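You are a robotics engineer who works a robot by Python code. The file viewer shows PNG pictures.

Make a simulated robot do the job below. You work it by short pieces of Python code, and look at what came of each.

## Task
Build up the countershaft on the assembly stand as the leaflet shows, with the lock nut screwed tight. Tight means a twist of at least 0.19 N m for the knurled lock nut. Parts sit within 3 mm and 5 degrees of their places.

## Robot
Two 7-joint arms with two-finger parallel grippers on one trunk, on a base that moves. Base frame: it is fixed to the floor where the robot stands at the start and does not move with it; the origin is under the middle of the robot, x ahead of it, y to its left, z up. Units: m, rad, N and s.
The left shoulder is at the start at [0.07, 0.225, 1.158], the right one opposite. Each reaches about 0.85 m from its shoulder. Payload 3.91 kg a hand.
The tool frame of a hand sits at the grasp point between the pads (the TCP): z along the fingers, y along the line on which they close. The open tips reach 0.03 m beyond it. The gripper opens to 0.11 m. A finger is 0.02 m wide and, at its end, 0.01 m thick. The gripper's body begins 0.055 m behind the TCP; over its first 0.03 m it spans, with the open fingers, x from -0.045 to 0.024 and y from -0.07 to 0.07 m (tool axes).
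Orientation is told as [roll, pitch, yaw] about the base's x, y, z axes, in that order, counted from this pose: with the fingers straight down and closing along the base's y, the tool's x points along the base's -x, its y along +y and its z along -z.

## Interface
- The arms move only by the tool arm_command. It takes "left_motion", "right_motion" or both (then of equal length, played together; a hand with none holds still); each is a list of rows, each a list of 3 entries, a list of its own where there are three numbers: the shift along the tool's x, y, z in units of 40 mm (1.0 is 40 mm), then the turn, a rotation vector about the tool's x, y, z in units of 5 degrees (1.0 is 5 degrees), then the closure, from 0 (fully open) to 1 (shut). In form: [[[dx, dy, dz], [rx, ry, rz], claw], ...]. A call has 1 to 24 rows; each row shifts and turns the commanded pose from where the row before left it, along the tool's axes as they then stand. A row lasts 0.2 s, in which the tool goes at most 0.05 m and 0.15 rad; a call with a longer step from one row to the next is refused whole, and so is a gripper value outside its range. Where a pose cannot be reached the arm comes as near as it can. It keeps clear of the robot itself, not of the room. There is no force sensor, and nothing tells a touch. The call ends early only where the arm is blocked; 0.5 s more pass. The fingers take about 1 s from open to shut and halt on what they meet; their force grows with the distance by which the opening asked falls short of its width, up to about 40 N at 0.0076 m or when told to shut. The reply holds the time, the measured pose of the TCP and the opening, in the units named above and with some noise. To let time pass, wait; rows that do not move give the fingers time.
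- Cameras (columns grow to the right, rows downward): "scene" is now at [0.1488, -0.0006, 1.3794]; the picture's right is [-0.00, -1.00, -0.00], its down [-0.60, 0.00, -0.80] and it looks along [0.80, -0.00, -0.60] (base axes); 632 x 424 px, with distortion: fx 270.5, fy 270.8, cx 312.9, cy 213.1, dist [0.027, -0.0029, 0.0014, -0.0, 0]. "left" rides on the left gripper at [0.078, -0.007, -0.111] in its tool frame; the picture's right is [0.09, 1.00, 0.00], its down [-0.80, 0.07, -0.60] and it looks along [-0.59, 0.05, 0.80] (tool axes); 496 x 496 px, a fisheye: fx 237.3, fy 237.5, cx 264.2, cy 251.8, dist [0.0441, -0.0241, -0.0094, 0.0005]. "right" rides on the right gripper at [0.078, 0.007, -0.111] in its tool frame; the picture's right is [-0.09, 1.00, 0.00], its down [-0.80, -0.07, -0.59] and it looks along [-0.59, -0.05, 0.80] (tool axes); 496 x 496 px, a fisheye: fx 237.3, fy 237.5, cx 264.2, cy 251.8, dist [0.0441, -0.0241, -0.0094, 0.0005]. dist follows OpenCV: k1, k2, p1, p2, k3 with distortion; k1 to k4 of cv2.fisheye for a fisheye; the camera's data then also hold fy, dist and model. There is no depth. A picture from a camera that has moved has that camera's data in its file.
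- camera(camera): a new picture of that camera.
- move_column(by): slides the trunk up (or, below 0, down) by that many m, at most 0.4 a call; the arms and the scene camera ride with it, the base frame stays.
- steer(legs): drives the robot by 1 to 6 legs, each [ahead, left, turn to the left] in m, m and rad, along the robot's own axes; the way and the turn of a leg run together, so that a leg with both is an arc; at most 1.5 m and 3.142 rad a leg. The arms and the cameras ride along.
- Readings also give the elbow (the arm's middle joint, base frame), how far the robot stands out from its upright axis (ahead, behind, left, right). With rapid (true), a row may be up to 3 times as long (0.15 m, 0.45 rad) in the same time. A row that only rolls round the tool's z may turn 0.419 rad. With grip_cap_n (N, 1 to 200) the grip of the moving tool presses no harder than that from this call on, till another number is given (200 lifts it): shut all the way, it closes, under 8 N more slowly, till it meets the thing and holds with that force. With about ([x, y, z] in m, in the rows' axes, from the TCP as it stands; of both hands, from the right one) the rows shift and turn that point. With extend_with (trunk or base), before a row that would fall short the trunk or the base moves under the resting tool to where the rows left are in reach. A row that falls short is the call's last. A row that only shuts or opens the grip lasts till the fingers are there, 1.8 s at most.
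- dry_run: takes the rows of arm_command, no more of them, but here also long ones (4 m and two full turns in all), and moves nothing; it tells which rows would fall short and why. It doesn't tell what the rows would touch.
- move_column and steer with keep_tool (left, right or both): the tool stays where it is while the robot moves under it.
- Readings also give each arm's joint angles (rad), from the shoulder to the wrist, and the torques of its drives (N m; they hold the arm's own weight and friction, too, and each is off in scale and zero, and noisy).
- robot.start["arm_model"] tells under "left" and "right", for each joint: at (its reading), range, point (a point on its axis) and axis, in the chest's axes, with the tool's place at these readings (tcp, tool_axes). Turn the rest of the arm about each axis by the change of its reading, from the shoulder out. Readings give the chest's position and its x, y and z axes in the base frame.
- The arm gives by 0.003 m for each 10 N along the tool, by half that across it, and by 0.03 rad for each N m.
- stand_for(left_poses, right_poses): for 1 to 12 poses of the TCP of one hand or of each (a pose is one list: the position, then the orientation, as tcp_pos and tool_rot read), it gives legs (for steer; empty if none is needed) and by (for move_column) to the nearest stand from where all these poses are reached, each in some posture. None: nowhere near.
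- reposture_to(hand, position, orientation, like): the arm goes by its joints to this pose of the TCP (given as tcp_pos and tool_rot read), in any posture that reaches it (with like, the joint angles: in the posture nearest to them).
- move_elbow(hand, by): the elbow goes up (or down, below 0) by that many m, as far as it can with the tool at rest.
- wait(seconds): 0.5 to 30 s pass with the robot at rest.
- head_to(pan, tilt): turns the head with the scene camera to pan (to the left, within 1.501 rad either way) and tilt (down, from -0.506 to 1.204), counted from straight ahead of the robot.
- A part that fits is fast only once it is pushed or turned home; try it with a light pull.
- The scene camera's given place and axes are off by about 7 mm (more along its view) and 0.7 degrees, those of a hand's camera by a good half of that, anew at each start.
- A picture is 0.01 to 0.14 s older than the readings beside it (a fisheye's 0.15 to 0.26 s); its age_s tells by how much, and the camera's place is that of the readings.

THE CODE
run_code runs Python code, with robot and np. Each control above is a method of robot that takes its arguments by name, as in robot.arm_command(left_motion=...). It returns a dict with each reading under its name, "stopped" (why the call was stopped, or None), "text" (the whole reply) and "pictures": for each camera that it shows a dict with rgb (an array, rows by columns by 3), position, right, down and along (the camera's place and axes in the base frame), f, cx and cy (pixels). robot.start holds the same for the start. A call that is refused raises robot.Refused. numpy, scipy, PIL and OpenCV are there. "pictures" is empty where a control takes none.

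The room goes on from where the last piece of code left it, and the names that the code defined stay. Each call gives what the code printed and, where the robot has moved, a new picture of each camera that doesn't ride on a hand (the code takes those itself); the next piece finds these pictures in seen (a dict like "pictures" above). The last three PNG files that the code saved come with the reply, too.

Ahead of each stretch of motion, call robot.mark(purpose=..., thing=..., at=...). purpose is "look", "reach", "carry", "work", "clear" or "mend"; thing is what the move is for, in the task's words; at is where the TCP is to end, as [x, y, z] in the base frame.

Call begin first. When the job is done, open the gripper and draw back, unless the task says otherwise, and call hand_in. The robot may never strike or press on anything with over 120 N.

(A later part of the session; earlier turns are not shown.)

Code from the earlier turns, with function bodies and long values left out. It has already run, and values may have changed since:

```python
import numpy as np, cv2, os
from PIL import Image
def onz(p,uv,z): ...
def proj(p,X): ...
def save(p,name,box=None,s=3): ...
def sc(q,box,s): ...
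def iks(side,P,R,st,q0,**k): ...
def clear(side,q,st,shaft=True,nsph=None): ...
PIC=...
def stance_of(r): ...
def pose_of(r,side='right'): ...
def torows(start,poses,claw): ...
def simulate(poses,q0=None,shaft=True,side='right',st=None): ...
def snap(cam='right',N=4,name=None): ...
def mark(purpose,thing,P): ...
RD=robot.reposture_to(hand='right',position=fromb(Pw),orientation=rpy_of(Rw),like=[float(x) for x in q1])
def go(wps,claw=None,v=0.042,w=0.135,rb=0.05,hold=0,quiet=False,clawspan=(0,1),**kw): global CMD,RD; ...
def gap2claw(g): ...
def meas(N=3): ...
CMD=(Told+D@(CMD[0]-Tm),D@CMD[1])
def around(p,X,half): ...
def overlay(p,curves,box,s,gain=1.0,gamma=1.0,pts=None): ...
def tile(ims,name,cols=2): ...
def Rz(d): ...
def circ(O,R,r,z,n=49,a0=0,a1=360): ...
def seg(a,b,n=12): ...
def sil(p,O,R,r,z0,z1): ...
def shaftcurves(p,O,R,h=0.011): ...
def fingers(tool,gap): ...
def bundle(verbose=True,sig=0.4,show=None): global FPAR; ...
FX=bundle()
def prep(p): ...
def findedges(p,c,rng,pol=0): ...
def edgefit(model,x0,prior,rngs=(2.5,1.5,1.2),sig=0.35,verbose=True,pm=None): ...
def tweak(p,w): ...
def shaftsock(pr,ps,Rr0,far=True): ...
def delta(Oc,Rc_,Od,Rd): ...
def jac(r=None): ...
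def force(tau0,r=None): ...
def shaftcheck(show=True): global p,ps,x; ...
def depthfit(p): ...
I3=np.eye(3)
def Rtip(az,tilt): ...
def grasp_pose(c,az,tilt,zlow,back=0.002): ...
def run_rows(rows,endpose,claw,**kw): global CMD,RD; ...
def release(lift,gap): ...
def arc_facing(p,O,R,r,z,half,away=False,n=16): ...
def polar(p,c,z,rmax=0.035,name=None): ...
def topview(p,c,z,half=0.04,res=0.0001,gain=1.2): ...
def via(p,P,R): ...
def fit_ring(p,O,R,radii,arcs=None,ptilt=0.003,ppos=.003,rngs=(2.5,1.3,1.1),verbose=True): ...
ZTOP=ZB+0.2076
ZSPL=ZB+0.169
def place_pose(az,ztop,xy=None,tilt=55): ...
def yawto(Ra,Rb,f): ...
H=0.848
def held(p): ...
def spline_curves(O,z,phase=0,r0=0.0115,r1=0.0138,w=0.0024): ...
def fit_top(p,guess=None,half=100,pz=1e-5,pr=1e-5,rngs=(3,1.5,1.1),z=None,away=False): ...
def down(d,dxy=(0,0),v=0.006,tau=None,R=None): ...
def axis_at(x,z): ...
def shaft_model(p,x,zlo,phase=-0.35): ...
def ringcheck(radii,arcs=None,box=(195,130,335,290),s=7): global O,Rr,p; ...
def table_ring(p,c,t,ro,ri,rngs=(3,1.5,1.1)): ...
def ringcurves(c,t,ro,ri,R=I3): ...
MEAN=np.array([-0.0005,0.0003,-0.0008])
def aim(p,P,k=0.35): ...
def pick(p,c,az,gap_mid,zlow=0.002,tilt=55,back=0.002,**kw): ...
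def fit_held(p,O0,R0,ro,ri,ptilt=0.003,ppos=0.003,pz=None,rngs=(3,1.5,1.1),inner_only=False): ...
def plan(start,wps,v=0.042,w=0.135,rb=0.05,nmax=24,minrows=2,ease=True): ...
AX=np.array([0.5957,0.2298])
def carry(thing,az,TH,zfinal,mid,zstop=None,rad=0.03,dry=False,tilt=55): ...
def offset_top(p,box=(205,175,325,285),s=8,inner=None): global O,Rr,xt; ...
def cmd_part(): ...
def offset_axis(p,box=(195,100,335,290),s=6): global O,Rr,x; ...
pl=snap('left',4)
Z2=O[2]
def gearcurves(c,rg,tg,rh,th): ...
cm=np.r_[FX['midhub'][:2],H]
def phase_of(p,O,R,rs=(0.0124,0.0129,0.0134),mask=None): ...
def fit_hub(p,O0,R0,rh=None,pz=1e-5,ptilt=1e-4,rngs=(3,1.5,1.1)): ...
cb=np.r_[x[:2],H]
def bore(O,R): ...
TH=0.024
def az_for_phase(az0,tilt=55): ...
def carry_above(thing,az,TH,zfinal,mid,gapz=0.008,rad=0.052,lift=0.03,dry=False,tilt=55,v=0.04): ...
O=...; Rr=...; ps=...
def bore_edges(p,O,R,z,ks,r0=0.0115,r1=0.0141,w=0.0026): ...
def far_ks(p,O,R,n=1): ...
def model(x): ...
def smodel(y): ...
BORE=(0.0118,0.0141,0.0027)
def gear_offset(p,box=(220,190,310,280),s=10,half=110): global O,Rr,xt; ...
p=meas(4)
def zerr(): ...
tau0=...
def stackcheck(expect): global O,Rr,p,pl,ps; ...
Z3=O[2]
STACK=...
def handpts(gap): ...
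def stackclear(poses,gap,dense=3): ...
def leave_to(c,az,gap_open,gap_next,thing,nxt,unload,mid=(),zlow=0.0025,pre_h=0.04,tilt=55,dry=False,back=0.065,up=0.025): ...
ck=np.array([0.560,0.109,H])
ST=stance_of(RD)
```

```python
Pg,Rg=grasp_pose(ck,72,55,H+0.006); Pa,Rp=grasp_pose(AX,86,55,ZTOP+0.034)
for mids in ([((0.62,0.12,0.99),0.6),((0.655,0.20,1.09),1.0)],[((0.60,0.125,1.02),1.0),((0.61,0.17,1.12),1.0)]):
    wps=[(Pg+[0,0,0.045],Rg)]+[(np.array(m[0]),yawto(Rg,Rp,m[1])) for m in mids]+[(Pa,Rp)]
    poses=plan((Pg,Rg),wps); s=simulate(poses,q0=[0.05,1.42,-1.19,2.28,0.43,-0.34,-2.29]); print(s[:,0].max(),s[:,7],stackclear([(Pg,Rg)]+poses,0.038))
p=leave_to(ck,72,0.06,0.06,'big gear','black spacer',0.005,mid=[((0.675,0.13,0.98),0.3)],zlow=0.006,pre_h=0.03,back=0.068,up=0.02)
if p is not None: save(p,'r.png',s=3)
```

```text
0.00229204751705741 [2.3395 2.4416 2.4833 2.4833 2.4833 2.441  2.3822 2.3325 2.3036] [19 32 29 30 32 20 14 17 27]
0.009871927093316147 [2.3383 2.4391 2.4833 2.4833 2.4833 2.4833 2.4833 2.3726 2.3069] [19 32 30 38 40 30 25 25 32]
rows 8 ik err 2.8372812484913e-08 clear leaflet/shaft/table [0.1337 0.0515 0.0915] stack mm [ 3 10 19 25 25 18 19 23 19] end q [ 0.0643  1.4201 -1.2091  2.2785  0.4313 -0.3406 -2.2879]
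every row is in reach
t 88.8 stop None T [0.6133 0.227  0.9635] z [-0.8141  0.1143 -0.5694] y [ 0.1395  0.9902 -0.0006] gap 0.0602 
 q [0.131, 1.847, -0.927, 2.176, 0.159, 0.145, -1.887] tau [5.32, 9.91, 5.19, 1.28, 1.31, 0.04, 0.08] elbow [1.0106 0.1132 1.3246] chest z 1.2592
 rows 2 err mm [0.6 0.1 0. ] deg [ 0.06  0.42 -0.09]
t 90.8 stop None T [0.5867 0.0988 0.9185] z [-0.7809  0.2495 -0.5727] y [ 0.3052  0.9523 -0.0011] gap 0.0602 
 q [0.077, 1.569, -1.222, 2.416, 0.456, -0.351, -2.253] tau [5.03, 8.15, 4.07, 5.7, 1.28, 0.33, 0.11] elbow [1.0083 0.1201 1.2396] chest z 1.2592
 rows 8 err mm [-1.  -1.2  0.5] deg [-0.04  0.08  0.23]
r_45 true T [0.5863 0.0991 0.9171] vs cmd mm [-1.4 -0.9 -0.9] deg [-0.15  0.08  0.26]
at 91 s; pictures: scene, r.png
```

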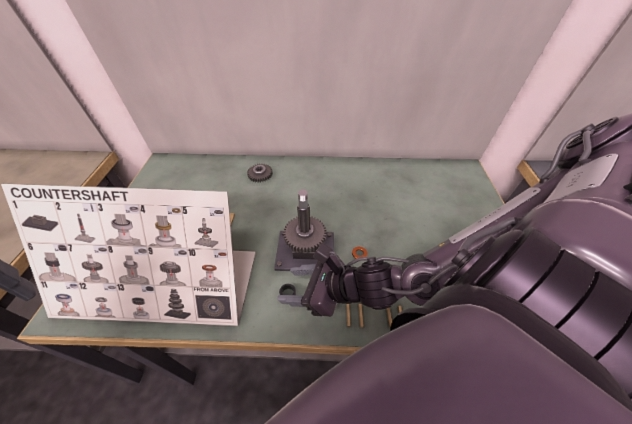

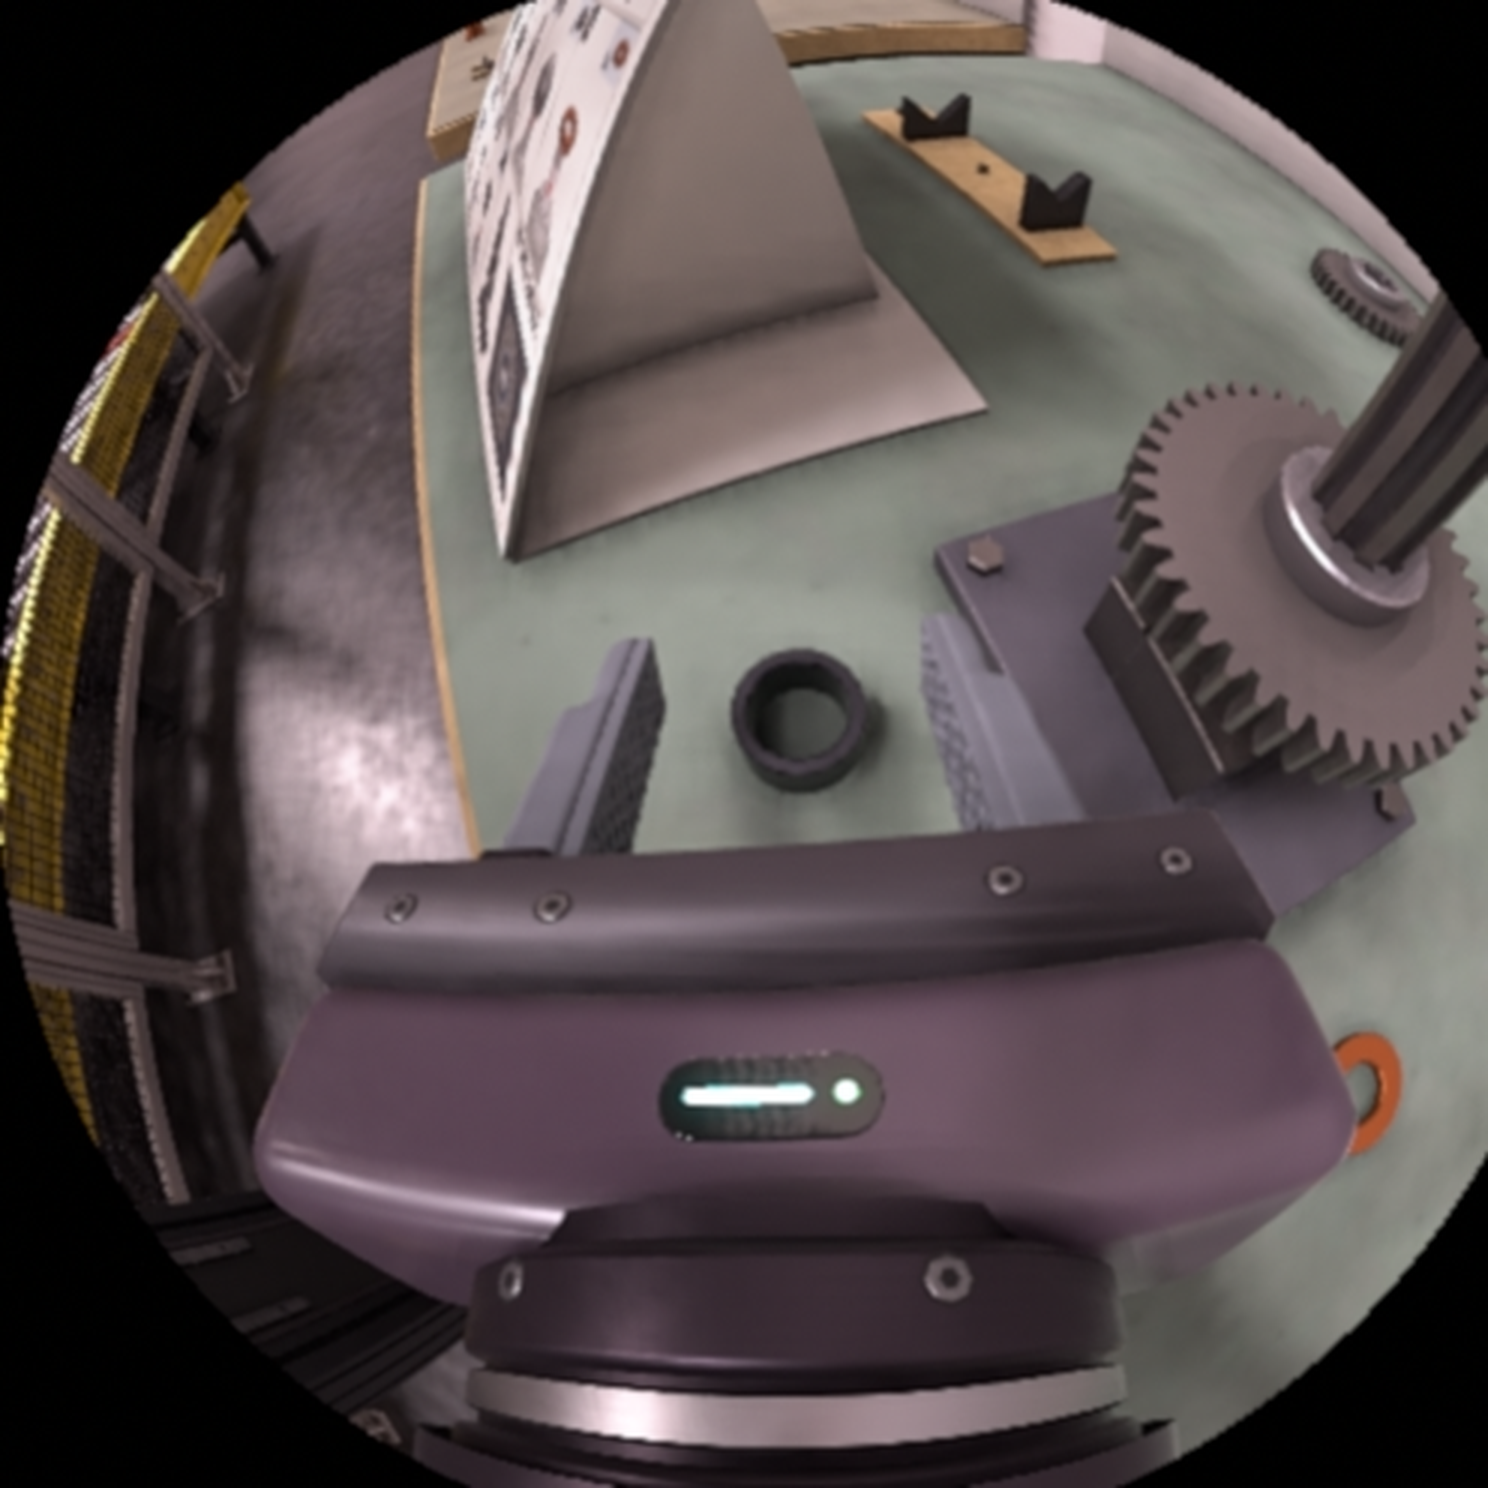

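```python
TH=0.018
c=onz(p,[sc((800,711),(0,0),3)],H+TH); c,RO,RI=table_ring(p,c,TH,0.019,0.0145)
a0=overlay(p,ringcurves(c,TH,RO,RI),around(p,c+[0,0,.01],35),13,1.5,0.8)
assert np.linalg.norm(c[:2]-ck[:2])<0.004 and abs(RO-0.019)<0.001
p=pick(p,c,72,0.052,zlow=0.006)
O,Rr,cv=fit_held(p,c+[0,0,TH],I3,RO,RI,pz=0.001); print(O,Rr[:,2])
T,R=p['tool']; HT=R.T@(O-T); HR=R.T@Rr; print(HT)
tile([a0,overlay(p,cv+[circ(O,Rr,RO,-TH)],around(p,O,45),10,1.5,0.8)],'a.png')
```

```text
res 0.01/0.20(30) 0.02/0.39(27)
centre [0.5607 0.1075] ro,ri [0.0188 0.0147]
t 93.1 stop None T [0.5781 0.1009 0.8815] z [-0.7839  0.2475 -0.5694] y [ 0.3026  0.9531 -0.0023] gap 0.037 
 q [0.066, 1.433, -1.227, 2.29, 0.45, -0.33, -2.297] tau [4.15, 7.57, 3.18, 5.26, 1.05, 0.12, 0.07] elbow [1.0027 0.1199 1.1983] chest z 1.2592
 rows 5 err mm [ 0.5 -1.5  1.3] deg [-0.04  0.32  0.38]
F [ 0.4  1.3  2.6 -0.2 -0.1  0.2]
r_46 true T [0.5761 0.1025 0.8809] vs cmd mm [-1.4  0.1  0.7] deg [-0.04  0.24  0.37]
res 0.04/0.39(20) -0.02/0.22(20) 0.04/0.36(20) 0.06/0.33(14)
[0.559  0.1079 0.8672] [-0.0002 -0.0007  1.    ]
[-0.001   0.      0.0225]
at 93 s; pictures: scene, a.png
```

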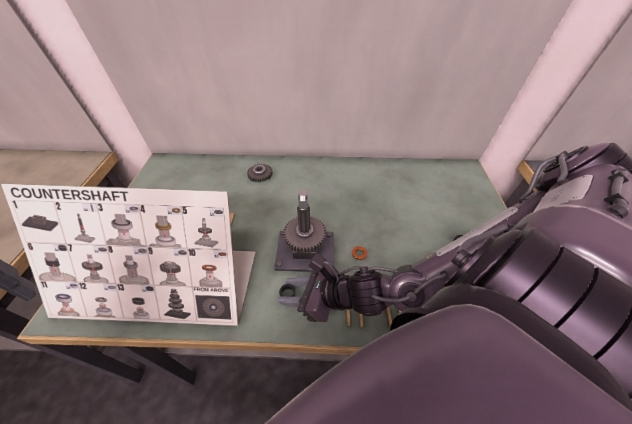

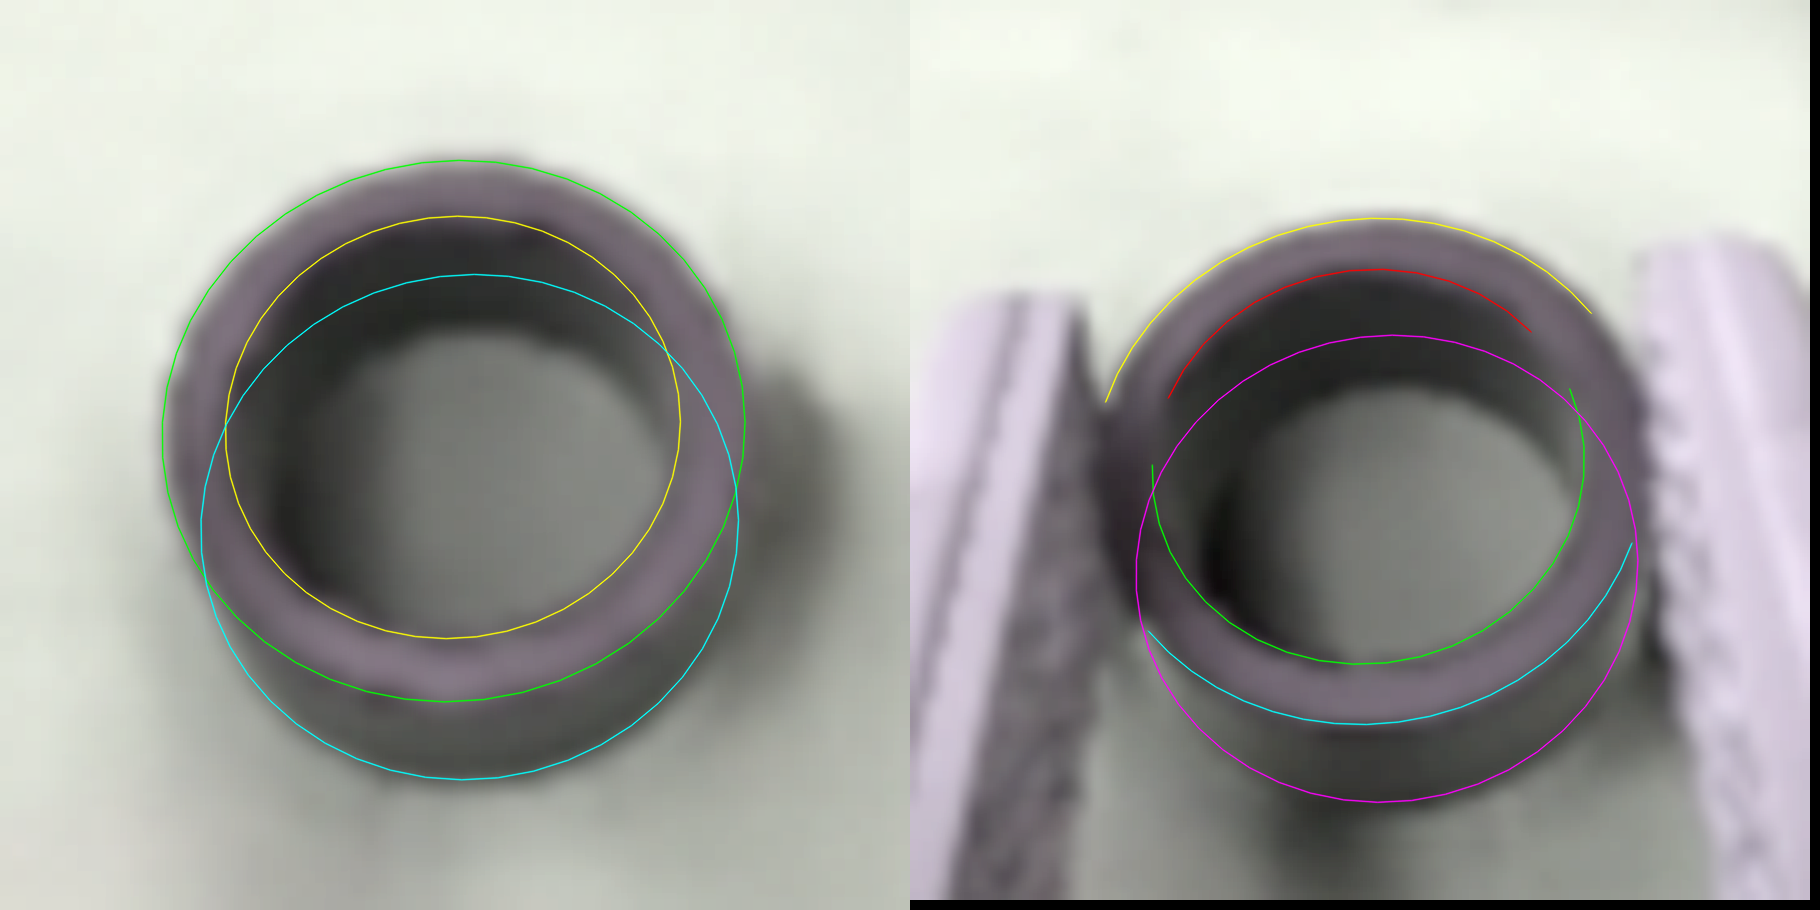

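```python
TH=0.019; AX=np.array([0.5961,0.2298])
def partclear(poses,rad,TH):
    out=[]
    for (Ta,Ra),(Tb,Rb) in zip(poses[:-1],poses[1:]):
        m=9
        for f in(1/3,2/3,1):
            c=Ta+(Tb-Ta)*f+yawto(Ra,Rb,f)@HT; d=np.linalg.norm(c[:2]-AX)
            if d<0.003: continue
            for rr,z0,z1 in STACK:
                dz=max(z0-c[2],c[2]-TH-z1); dr=d-rr-rad; m=min(m,np.hypot(dz,dr) if dz>0 and dr>0 else max(dz,dr))
        out.append(min(m,0.99))
    return np.round(np.array(out)*1e3).astype(int)
def carry(thing,az,TH,zfinal,mid,zstop=None,rad=0.02,dry=False,tilt=55,lift=0.04,over=0.028,gap=0.04):
    Pa,Rp=place_pose(az,ZTOP+TH+over,tilt=tilt); Pa=Pa-MEAN
    Pe=place_pose(az,(ZSPL+0.004 if zstop is None else zstop)+TH,tilt=tilt)[0]-MEAN
    wps=[(CMD[0]+[0,0,lift],CMD[1])]+[(np.array(m[0]),Rz(m[1]-az)@Rp) for m in mid]+[(Pa,Rp,0.036,0.012),(Pe,Rp,0.016)]
    poses=plan(CMD,wps); sim=simulate(poses); hc=stackclear([CMD]+poses,gap); pc=partclear([CMD]+poses,rad,TH)
    print('rows',len(poses),'ik err',sim[:,0].max(),'clear',sim[:,1:4].min(0),'J4',np.round(sim[:,7],2),'\n hand',hc,'\n part',pc)
    t=robot.dry_run(right_motion=torows(CMD,poses,1)[:24])['text']; print(t)
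    if dry or 'every row' not in t or sim[:,1:4].min()<0.005 or pc.min()<10: return None
    mark('carry',thing,place_pose(az,zfinal,tilt=tilt)[0]); go(wps); return meas(4)
for mid in ([((0.64,0.125,0.975),85),((0.675,0.215,1.06),88)],[((0.64,0.125,0.975),92),((0.67,0.215,1.07),92)]):
    carry('black spacer',85,TH,Z3+TH,mid,dry=True,lift=0.035)
```

```text
rows 14 ik err 2.4929441889344307e-08 clear [0.1388 0.0518 0.1125] J4 [2.35 2.42 2.45 2.44 2.4  2.35 2.32 2.32 2.33 2.32 2.31 2.31 2.29 2.29] 
 hand [21 28 25 21 31 26 26 19 21 26 15 10 10 10] 
 part [ 64  45  34  26  29  29  18   4   0  17 990 990 990 990]
every row is in reach
rows 14 ik err 2.500821058327204e-08 clear [0.1389 0.0518 0.113 ] J4 [2.35 2.41 2.42 2.39 2.38 2.34 2.3  2.3  2.32 2.32 2.32 2.31 2.29 2.29] 
 hand [21 29 25 23 28 23 21 18 20 26 16 10 10 10] 
 part [ 64  47  38  30  28  32  20   8   0  16 990 990 990 990]
every row is in reach
at 93 s; pictures: scene
```

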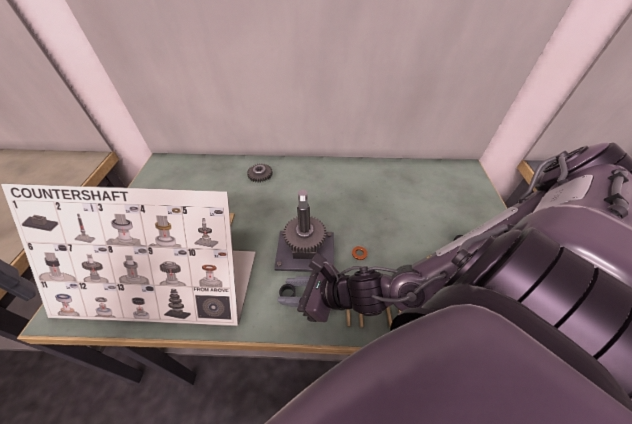

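```python
p=carry('black spacer',85,TH,Z3+TH,[((0.645,0.125,0.98),90),((0.675,0.22,1.125),88)],lift=0.035)
if p is not None: off=offset_top(p)
```

```text
rows 14 ik err 2.5045509817252814e-08 clear [0.1389 0.0518 0.1132] J4 [2.35 2.42 2.44 2.43 2.43 2.41 2.37 2.33 2.33 2.32 2.32 2.31 2.29 2.29] 
 hand [21 28 26 25 39 32 31 41 38 30 17 10 10 10] 
 part [ 64  45  37  32  40  36  32  27  25  23 990 990 990 990]
every row is in reach
t 96.4 stop None T [0.6142 0.2276 1.0684] z [-0.8212  0.0655 -0.5669] y [ 0.0834  0.9965 -0.0057] gap 0.037 
 q [0.267, 2.157, -0.859, 2.295, 0.155, 0.318, -1.649] tau [6.45, 9.76, 5.73, -0.26, 1.72, -0.15, 0.11] elbow [1.0047 0.0651 1.4097] chest z 1.2588
 rows 14 err mm [-0.2 -0.3  1.4] deg [-0.15  0.26  0.21]
r_47 true T [0.6141 0.2285 1.0681] vs cmd mm [-0.3  0.5  1.2] deg [-0.13  0.26  0.26]
res 0.00/0.14(24)
top [0.5942 0.2296 1.0681 0.0101] part top z 1.0545481654505051 axis [0.0045 0.0023 1.    ] part-shaft mm [2.0005 0.3134]
at 96 s; pictures: scene, a.png
```

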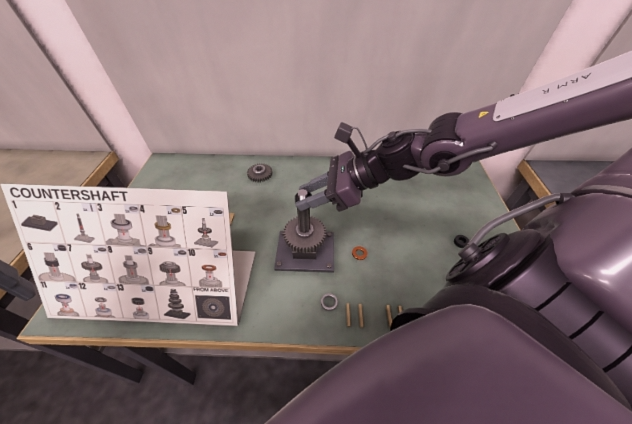

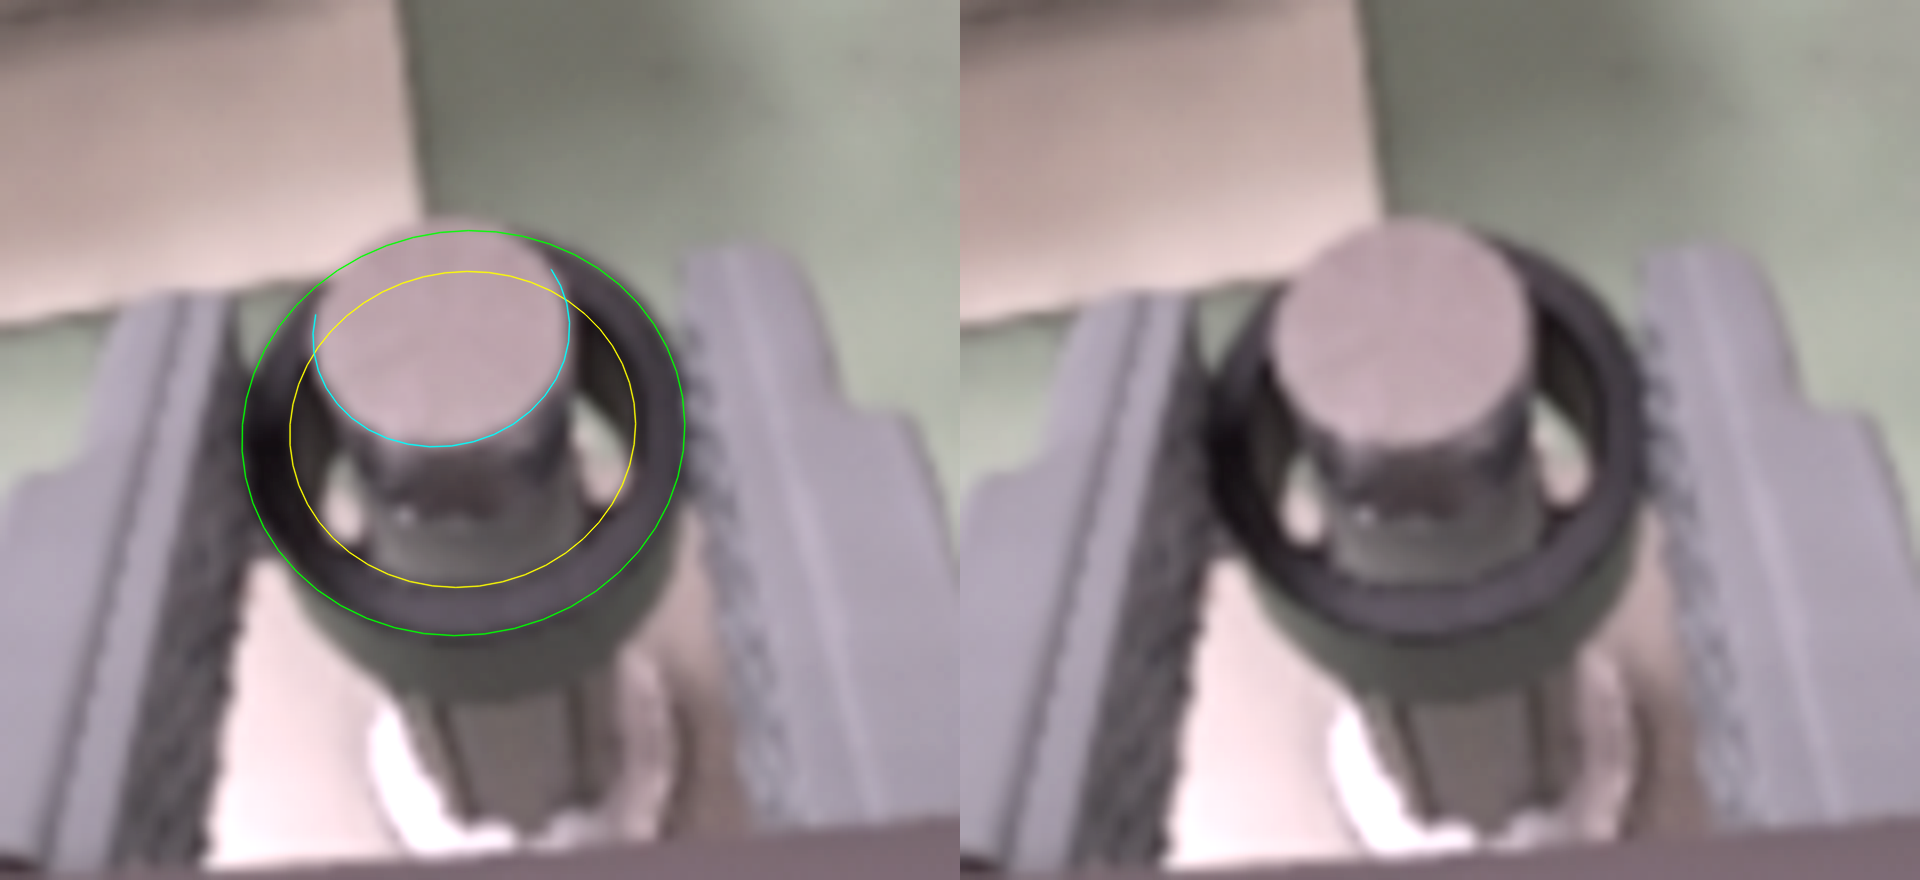

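```python
def slide(off,TH,zseat,first=0.011,k=0.85,v=0.02,press=0.006):
    global tau0
    z0=zerr(); lag,F=down(first,-np.array(off)*k,v=0.004)
    if F[2]>4.5 or zerr()>0.0035: print('RESISTS'); return False
    d=cmd_part()[2]-(zseat+TH+0.004)
    if d>0.003:
        down(d,v=v)
        if zerr()>0.004: print('RESISTS on the way'); return False
    tau0=np.array(RD['right_joint torques']); down(cmd_part()[2]-(zseat+TH-press),v=0.004,tau=tau0); return True
ok=slide(off,TH,Z3)
stackcheck(Z3+TH)
```

```text
t 97.6 stop None T [0.6131 0.2277 1.0579] z [-0.8212  0.0655 -0.5669] y [ 0.0834  0.9965 -0.0057] gap 0.037 
 q [0.244, 2.122, -0.855, 2.285, 0.154, 0.298, -1.676] tau [5.58, 9.16, 5.52, -0.01, 1.92, -0.15, 0.03] elbow [1.0014 0.0758 1.4009] chest z 1.2588
 rows 5 err mm [0.3 0.  1.9] deg [-0.15  0.26  0.21]
 lag mm 0.5 F [ 1.6 -0.2  2.6 -0.1 -0.4 -0. ]
t 99.1 stop None T [0.6128 0.2278 0.9819] z [-0.8201  0.0644 -0.5686] y [ 0.0826  0.9966 -0.0063] gap 0.037 
 q [0.113, 1.909, -0.876, 2.182, 0.155, 0.227, -1.855] tau [7.14, 10.68, 6.2, 1.57, 1.82, -0.03, 0.1] elbow [1.006  0.1113 1.3456] chest z 1.2588
 rows 5 err mm [ 0.   0.1 -0.8] deg [-0.19  0.15  0.26]
 lag mm -2.7 F [-3.3  4.2 -7.8 -0.1  0.9  0.4]
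t 100.0 stop None T [0.6133 0.228  0.9805] z [-0.8248  0.0689 -0.5612] y [ 0.084   0.9965 -0.0011] gap 0.037 
 q [0.106, 1.892, -0.874, 2.169, 0.161, 0.227, -1.869] tau [1.81, 8.38, 1.75, 0.44, -0.78, -0.57, -0.02] elbow [1.0047 0.1132 1.3396] chest z 1.2594
 rows 4 err mm [0.6 0.4 7.8] deg [0.15 0.64 0.18]
 lag mm 8.6 F [ 3.7 -1.5 17.5 -0.  -0.4 -0.2]
r_48 true T [0.6125 0.2281 0.9795] vs cmd mm [-0.2  0.5  6.8] deg [0.23 0.66 0.34]
part top [0.5945 0.2296 0.966 ] expected 0.9649956435159894
at 100 s; pictures: scene, a.png
```

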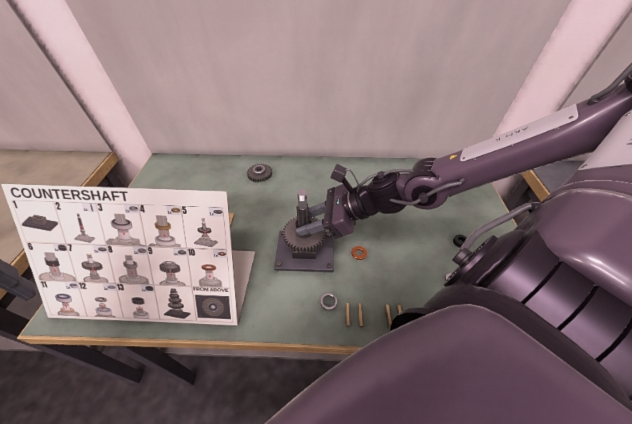

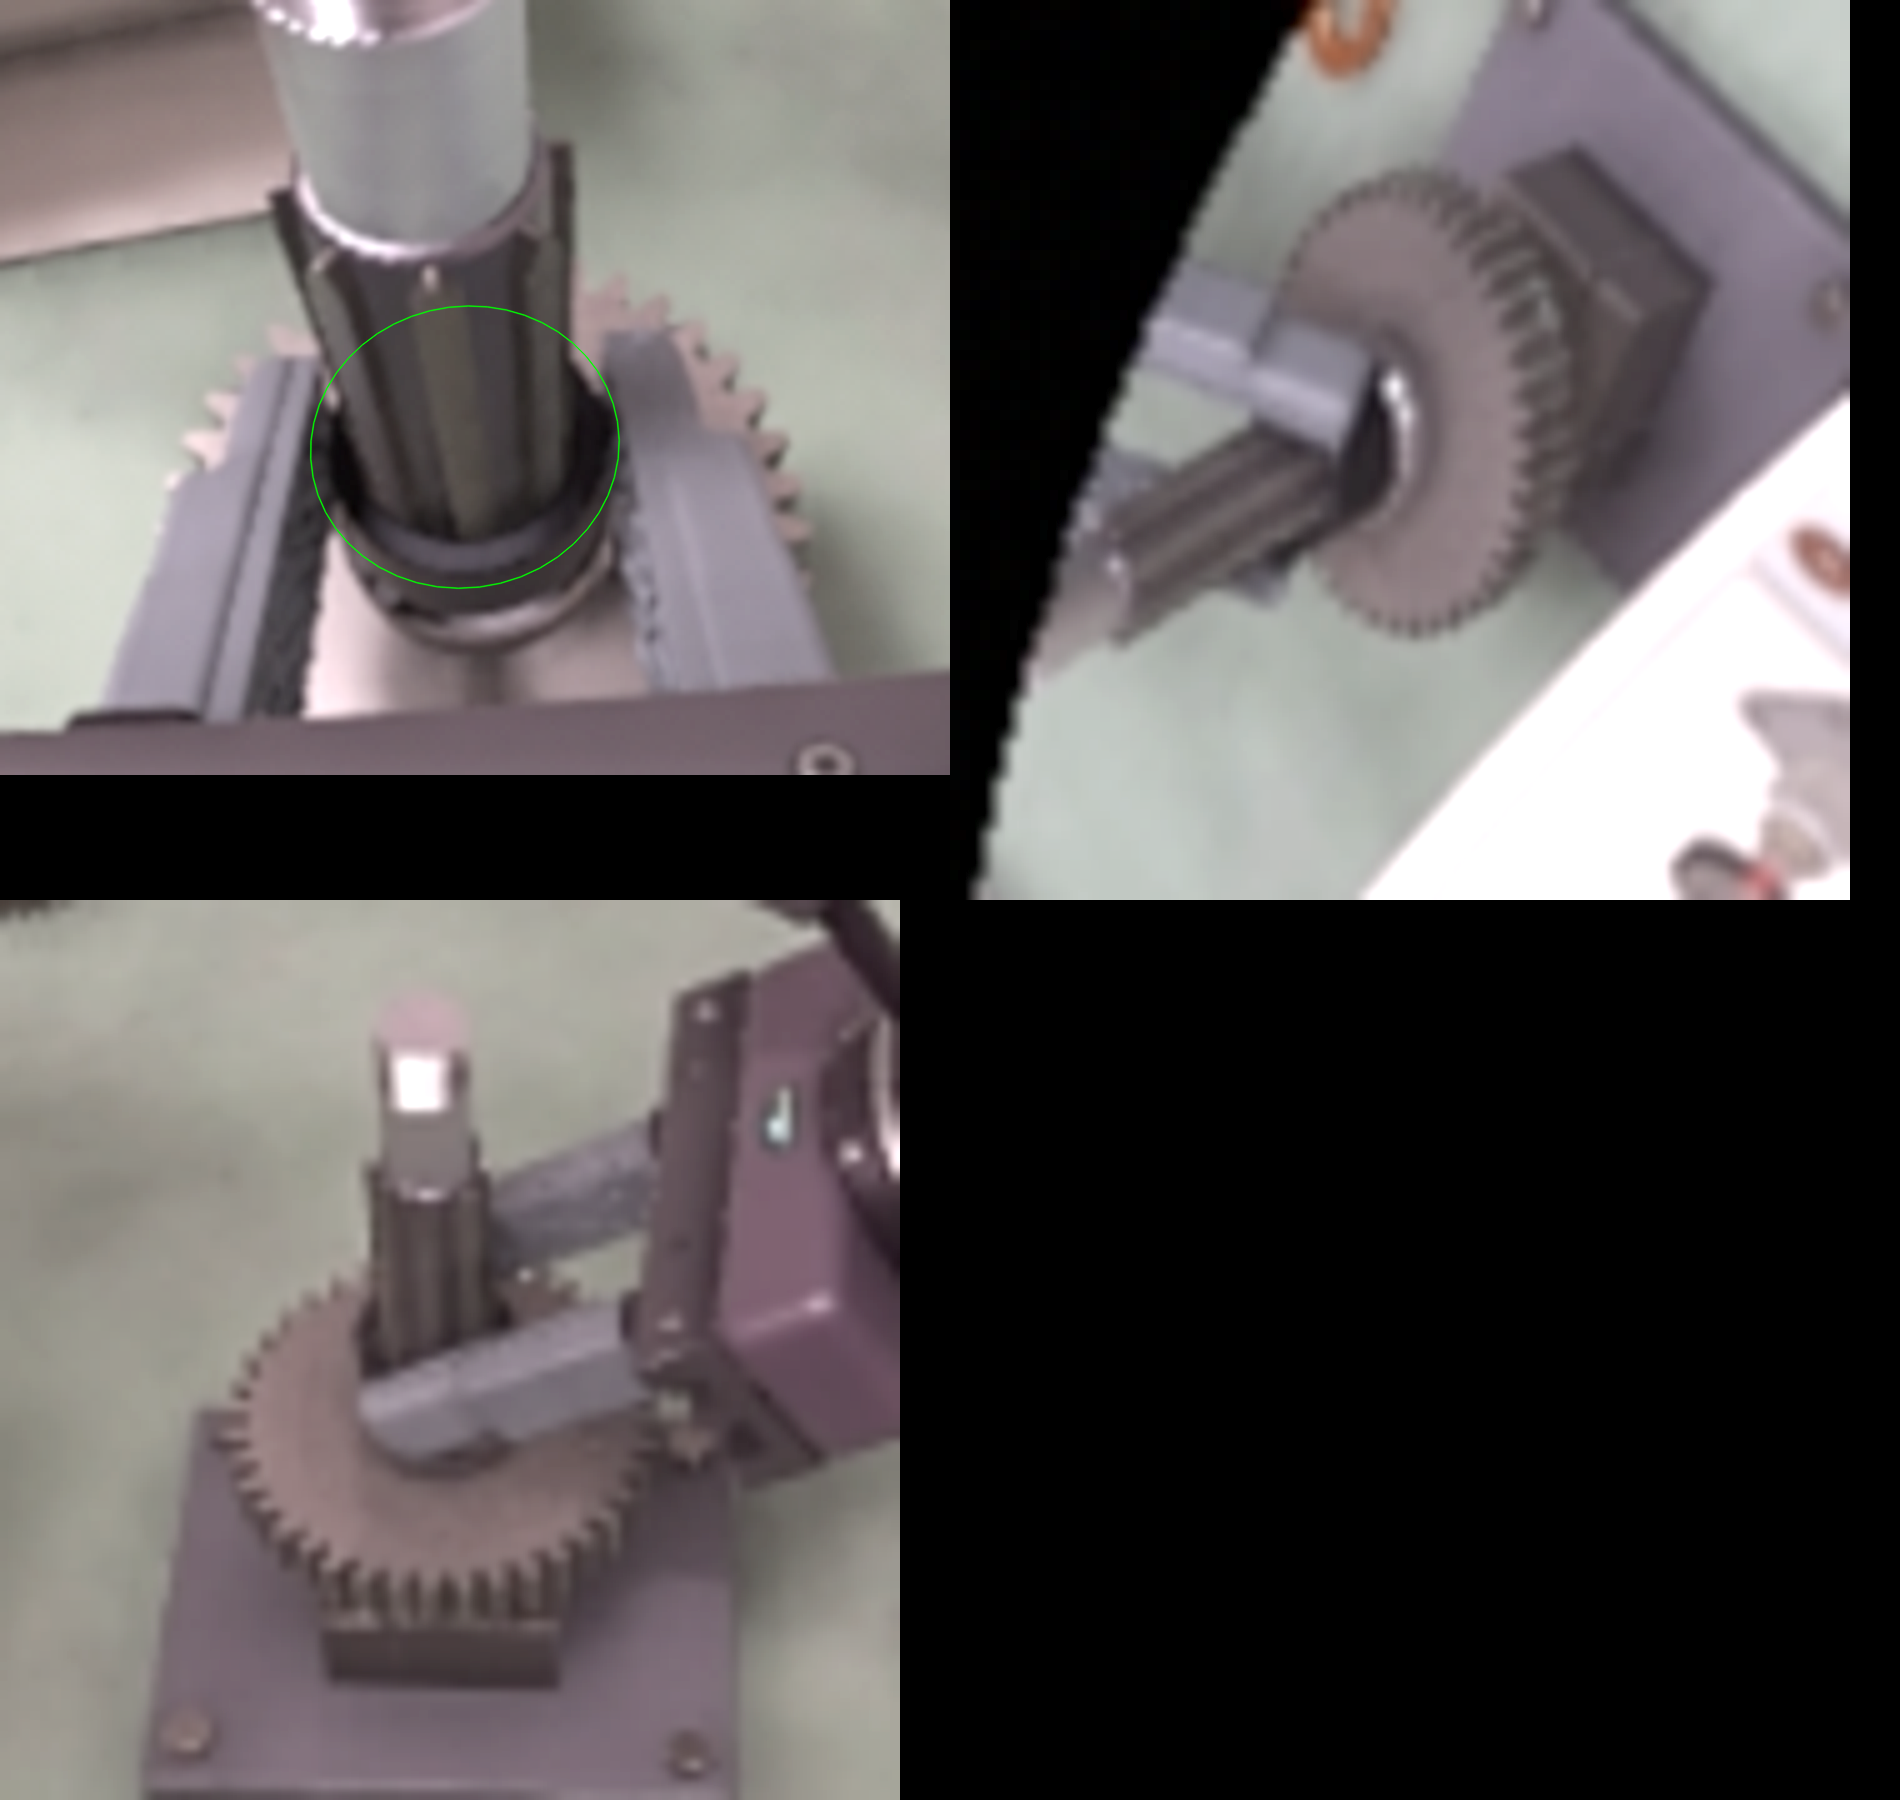

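```python
Z4=O[2]; STACK.append((0.019,Z3,Z4))
print(phase_of(PIC['r_1'],cm+[0,0,0.024],I3))
for az in(60,63):
    leave_to(cm,az,0.055,0.065,'black spacer','middle gear',0.007,mid=[((0.665,0.36,1.01),0.4),((0.54,0.48,0.98),0.9)],zlow=0.015,pre_h=0.035,back=0.06,dry=True)
ST=stance_of(RD)
for az in(71,74,116,119):
    for z in(ZTOP+0.04,Z4+0.015):
        P,R=grasp_pose(AX,az,55,z); print(az,z,iks('right',P,R,ST,[0.4,2.1,-0.9,2.3,0,0.3,-1.6],null=0.02))
```

```text
(np.float64(-12.413989878900903), array([-10.1,  -7.7, -11.4, -13.5, -14.7, -16.5, -13.3, -12.1]))
rows 13 ik err 5.026698131040781e-07 clear leaflet/shaft/table [0.1845 0.0384 0.1005] stack mm [ 13  21  25  24  44  59  76  74  78  84  94 107 124 135] end q [ 1.0054  0.5299 -0.788   0.4204 -0.5762  0.1183 -2.449 ]
every row is in reach
rows 13 ik err 8.382095814086686e-06 clear leaflet/shaft/table [0.1707 0.0308 0.1005] stack mm [ 13  21  25  24  44  59  77  76  80  86  97 108 125 135] end q [ 1.1056  0.4673 -0.9167  0.2213 -0.6049  0.2705 -2.4673]
every row is in reach
71 1.1081 (array([ 0.58  ,  2.2292, -0.821 ,  2.4503, -0.1016,  0.1304, -1.3634]), np.float64(3.826746889689584e-08))
71 0.9810043026211039 (array([ 0.3263,  1.9282, -1.0185,  2.3268,  0.1137, -0.0623, -1.7247]), np.float64(1.8502465412776925e-08))
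74 1.1081 (array([ 0.5723,  2.2232, -0.8251,  2.4228, -0.0891,  0.1916, -1.4023]), np.float64(3.5057923483309245e-08))
74 0.9810043026211039 (array([ 0.3195,  1.9296, -1.0053,  2.3019,  0.1033,  0.004 , -1.7452]), np.float64(1.7726058142010984e-08))
116 1.1081 (array([ 0.1783,  2.0265, -0.4506,  1.9773, -0.214 ,  0.9478, -1.9046]), np.float64(7.834851153030825e-09))
116 0.9810043026211039 (array([-0.0329,  1.6684, -0.3388,  1.8608, -0.5428,  0.7565, -2.3148]), np.float64(6.554328290469425e-07))
119 1.1081 (array([ 0.115 ,  2.0204, -0.3881,  1.9439, -0.2347,  0.9951, -1.9459]), np.float64(6.268235380067884e-09))
119 0.9810043026211039 (array([-0.3393,  1.6826, -0.0342,  1.8259, -0.5664,  0.8026, -2.3561]), np.float64(1.72456527538821e-09))
at 100 s; pictures: scene
```

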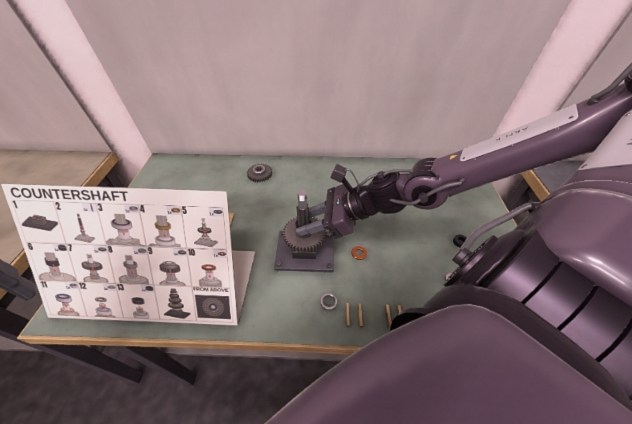

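```python
p=leave_to(cm,60,0.055,0.065,'black spacer','middle gear',0.007,mid=[((0.665,0.36,1.01),0.4),((0.54,0.48,0.98),0.9)],zlow=0.015,pre_h=0.035,back=0.06)
if p is not None:
    print(np.round(clear('right',RD['right_joint angles'],stance_of(RD)),3))
    g=onz(p,[proj(p,cm+[0,0,0.024])],H+0.024); x=fit_hub(p,g,I3,rngs=(4,2,1.1)); print(x,phase_of(p,x[:3],I3))
    cm=np.r_[x[:2],H]
    tile([overlay(p,gearcurves(cm,0.042,0.014,x[3],0.024),around(p,x[:3],60),7,1.2,0.9),topview(p,cm,H+0.024,0.03,0.00007)],'a.png')
```

```text
rows 13 ik err 5.026698131040781e-07 clear leaflet/shaft/table [0.1845 0.0384 0.1005] stack mm [ 13  21  25  24  44  59  76  74  78  84  94 107 124 135] end q [ 1.0054  0.5299 -0.788   0.4204 -0.5762  0.1183 -2.449 ]
every row is in reach
t 100.9 stop None T [0.6118 0.2263 0.9798] z [-0.8191  0.07   -0.5694] y [ 0.0879  0.9961 -0.004 ] gap 0.0546 
 q [0.112, 1.904, -0.874, 2.182, 0.152, 0.218, -1.857] tau [6.72, 10.86, 5.6, 1.52, 1.59, 0.07, 0.13] elbow [1.0053 0.1097 1.3426] chest z 1.2585
 rows 2 err mm [-0.9 -1.3  0.1] deg [-0.07  0.08 -0.04]
t 104.5 stop None T [0.4499 0.5244 0.9323] z [-0.7135  0.4061 -0.571 ] y [ 0.4967  0.8679 -0.0034] gap 0.0643 
 q [0.887, 0.712, -0.698, 0.822, -0.634, -0.031, -2.313] tau [18.63, 6.2, 5.9, 4.91, 1.19, 0.41, 0.11] elbow [0.8019 0.1754 1.1236] chest z 1.2591
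 rows 13 err mm [-0.1 -0.   0.3] deg [-0.08  0.25  0.22]
r_51 true T [0.4488 0.5243 0.9319] vs cmd mm [-1.2 -0.1 -0.1] deg [-0.15  0.2   0.17]
[0.216 0.075 0.148]
res -0.00/0.12(40)
[ 0.4234  0.5392  0.872   0.0209 -0.     -0.    ] (np.float64(-12.824941437349038), array([-12.7, -11.2, -10.9, -11.8, -14.1, -14.9, -14.6, -12.5]))
at 104 s; pictures: scene, a.png
```

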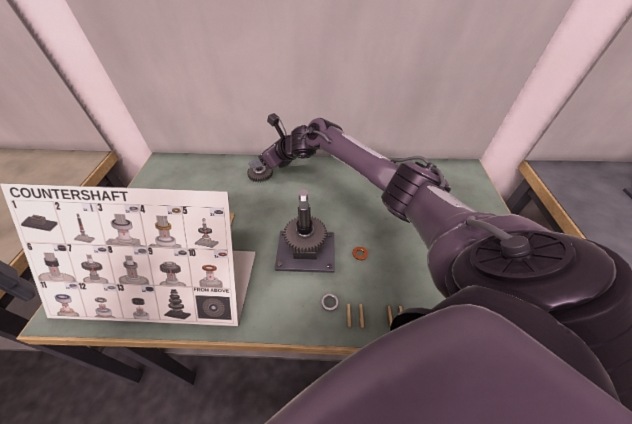

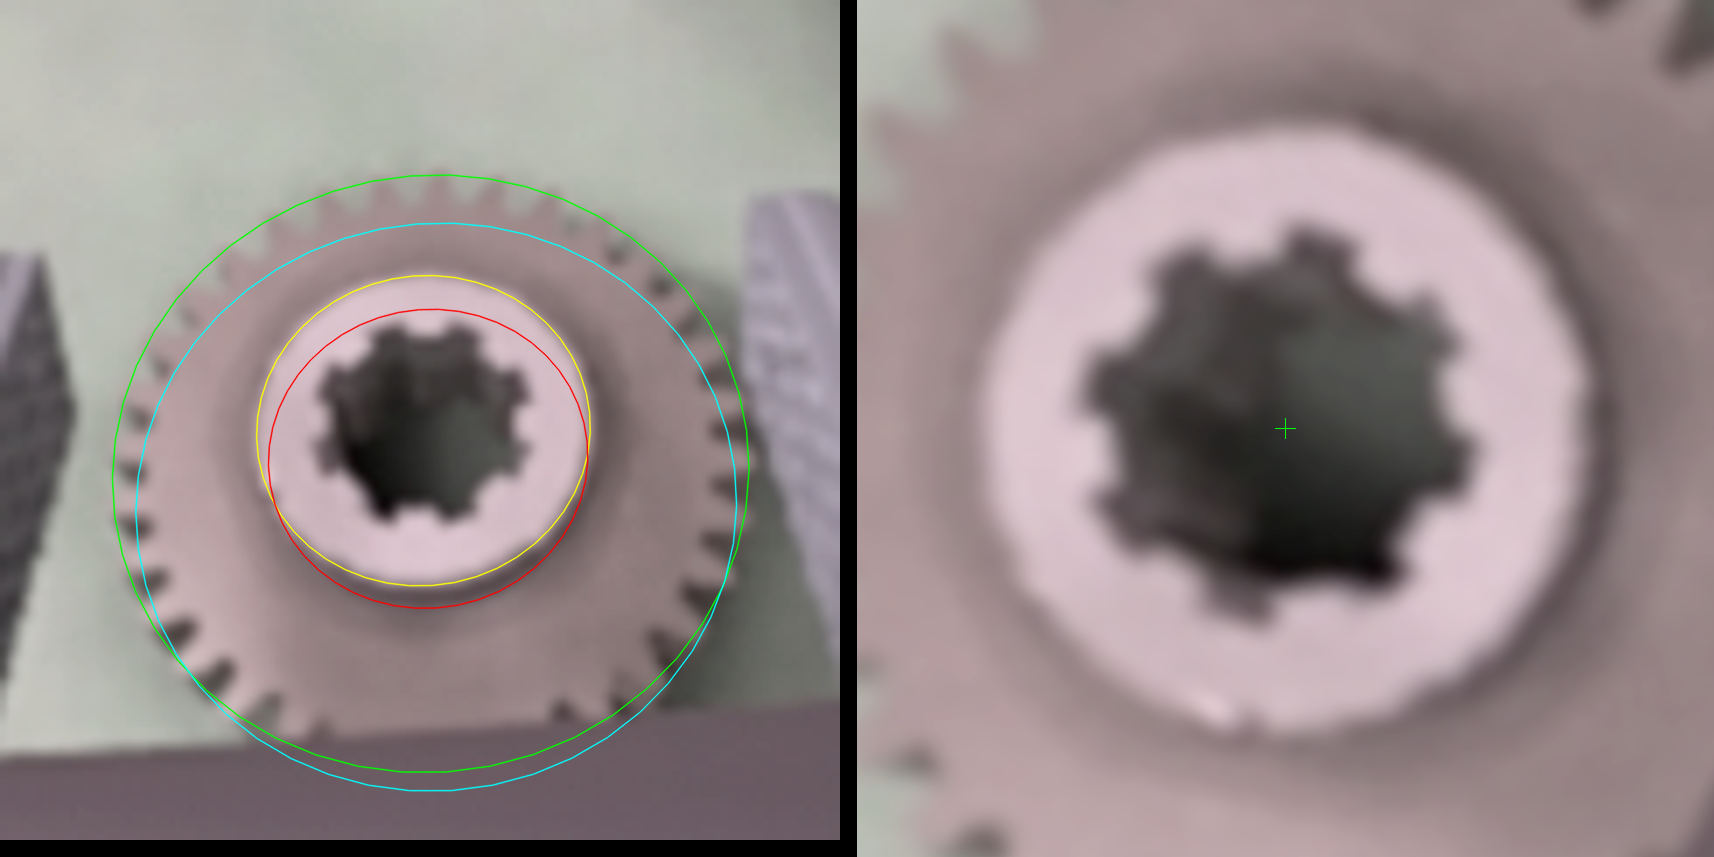

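```python
TH=0.024
p=pick(p,cm,60,0.054,zlow=0.0145)
def fit_gear(p,O0,ph0=None,pz=0.001):
    x=fit_hub(p,O0,I3,rh=0.0208,pz=pz); O=x[:3]; ph=phase_of(p,O,I3)[0]
    def model(y): return bore_edges(p,y[:3],Rz(y[3]),0,range(8),*BORE)+[(p,arc_facing(p,y[:3],I3,y[4],0,150,True,40))]
    y,sd=edgefit(model,np.r_[O,ph,0.0208],[.002,.002,pz,2,.0002],rngs=(1.5,1.1),verbose=False,pm=np.r_[O0,ph,0.0208]); print('hub only',O,ph,'bore',y,sd); return y[:3],Rz(y[3]),[e[1] for e in model(y)]
O,Rr,cv=fit_gear(p,cm+[0,0,TH])
T,R=p['tool']; HT=R.T@(O-T); HR=R.T@Rr; print(HT)
print('big gear for comparison'); fit_gear(PIC['r_36'],cb+[0,0,0.0232]); 
Image.fromarray(overlay(p,cv,(185,165,345,295),10)).save('a.png')
az=az_for_phase(73); print(az)
carry_above('middle gear',az,TH,Z4+TH,[((0.53,0.42,1.08),0.5),((0.60,0.31,1.135),0.9)],rad=0.042,dry=True,lift=0.04)
```

```text
t 106.2 stop None T [0.4381 0.5298 0.8898] z [-0.7119  0.4121 -0.5686] y [0.501  0.8655 0.    ] gap 0.0412 
 q [0.951, 0.586, -0.771, 0.555, -0.565, 0.08, -2.403] tau [18.42, 3.49, 3.53, 4.56, 0.97, 0.33, 0.06] elbow [0.7601 0.1771 1.121 ] chest z 1.2592
 rows 5 err mm [-0.5 -0.8  1.4] deg [ 0.17  0.3  -0.07]
F [ 6.8 -5.4  6.1  0.2  0.2 -0.3]
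r_52 true T [0.4383 0.5315 0.8885] vs cmd mm [-0.4  0.8  0. ] deg [0.13 0.14 0.06]
res -0.02/0.25(39)
hub only [0.4224 0.5407 0.8697] -12.911070867361541 bore [  0.4228   0.5407   0.8707 -12.9815   0.0206] [0.0002 0.0001 0.0004 0.1833 0.0001]
[-0.0043  0.0003  0.0249]
big gear for comparison
res 0.01/0.26(40)
hub only [0.8757 0.5439 0.8712] -10.803925463796723 bore [  0.8758   0.544    0.8714 -10.8493   0.0208] [0.0001 0.0001 0.0003 0.1741 0.0001]
72.4388885953918
rows 16 ik err 1.1547173735048445e-07 clear [0.1465 0.0495 0.1196] end q [ 0.6213  2.193  -0.9063  2.4455 -0.1009  0.1351 -1.4448]
dist/height [[ 0.355  0.343  0.317  0.291  0.266  0.24   0.211  0.18   0.145  0.111  0.078  0.045  0.016  0.001  0.001  0.001]
 [-0.202 -0.169 -0.141 -0.113 -0.086 -0.058 -0.034 -0.015 -0.     0.013  0.022  0.025  0.024  0.02   0.013  0.009]]
every row is in reach True
at 106 s; pictures: scene, a.png
```

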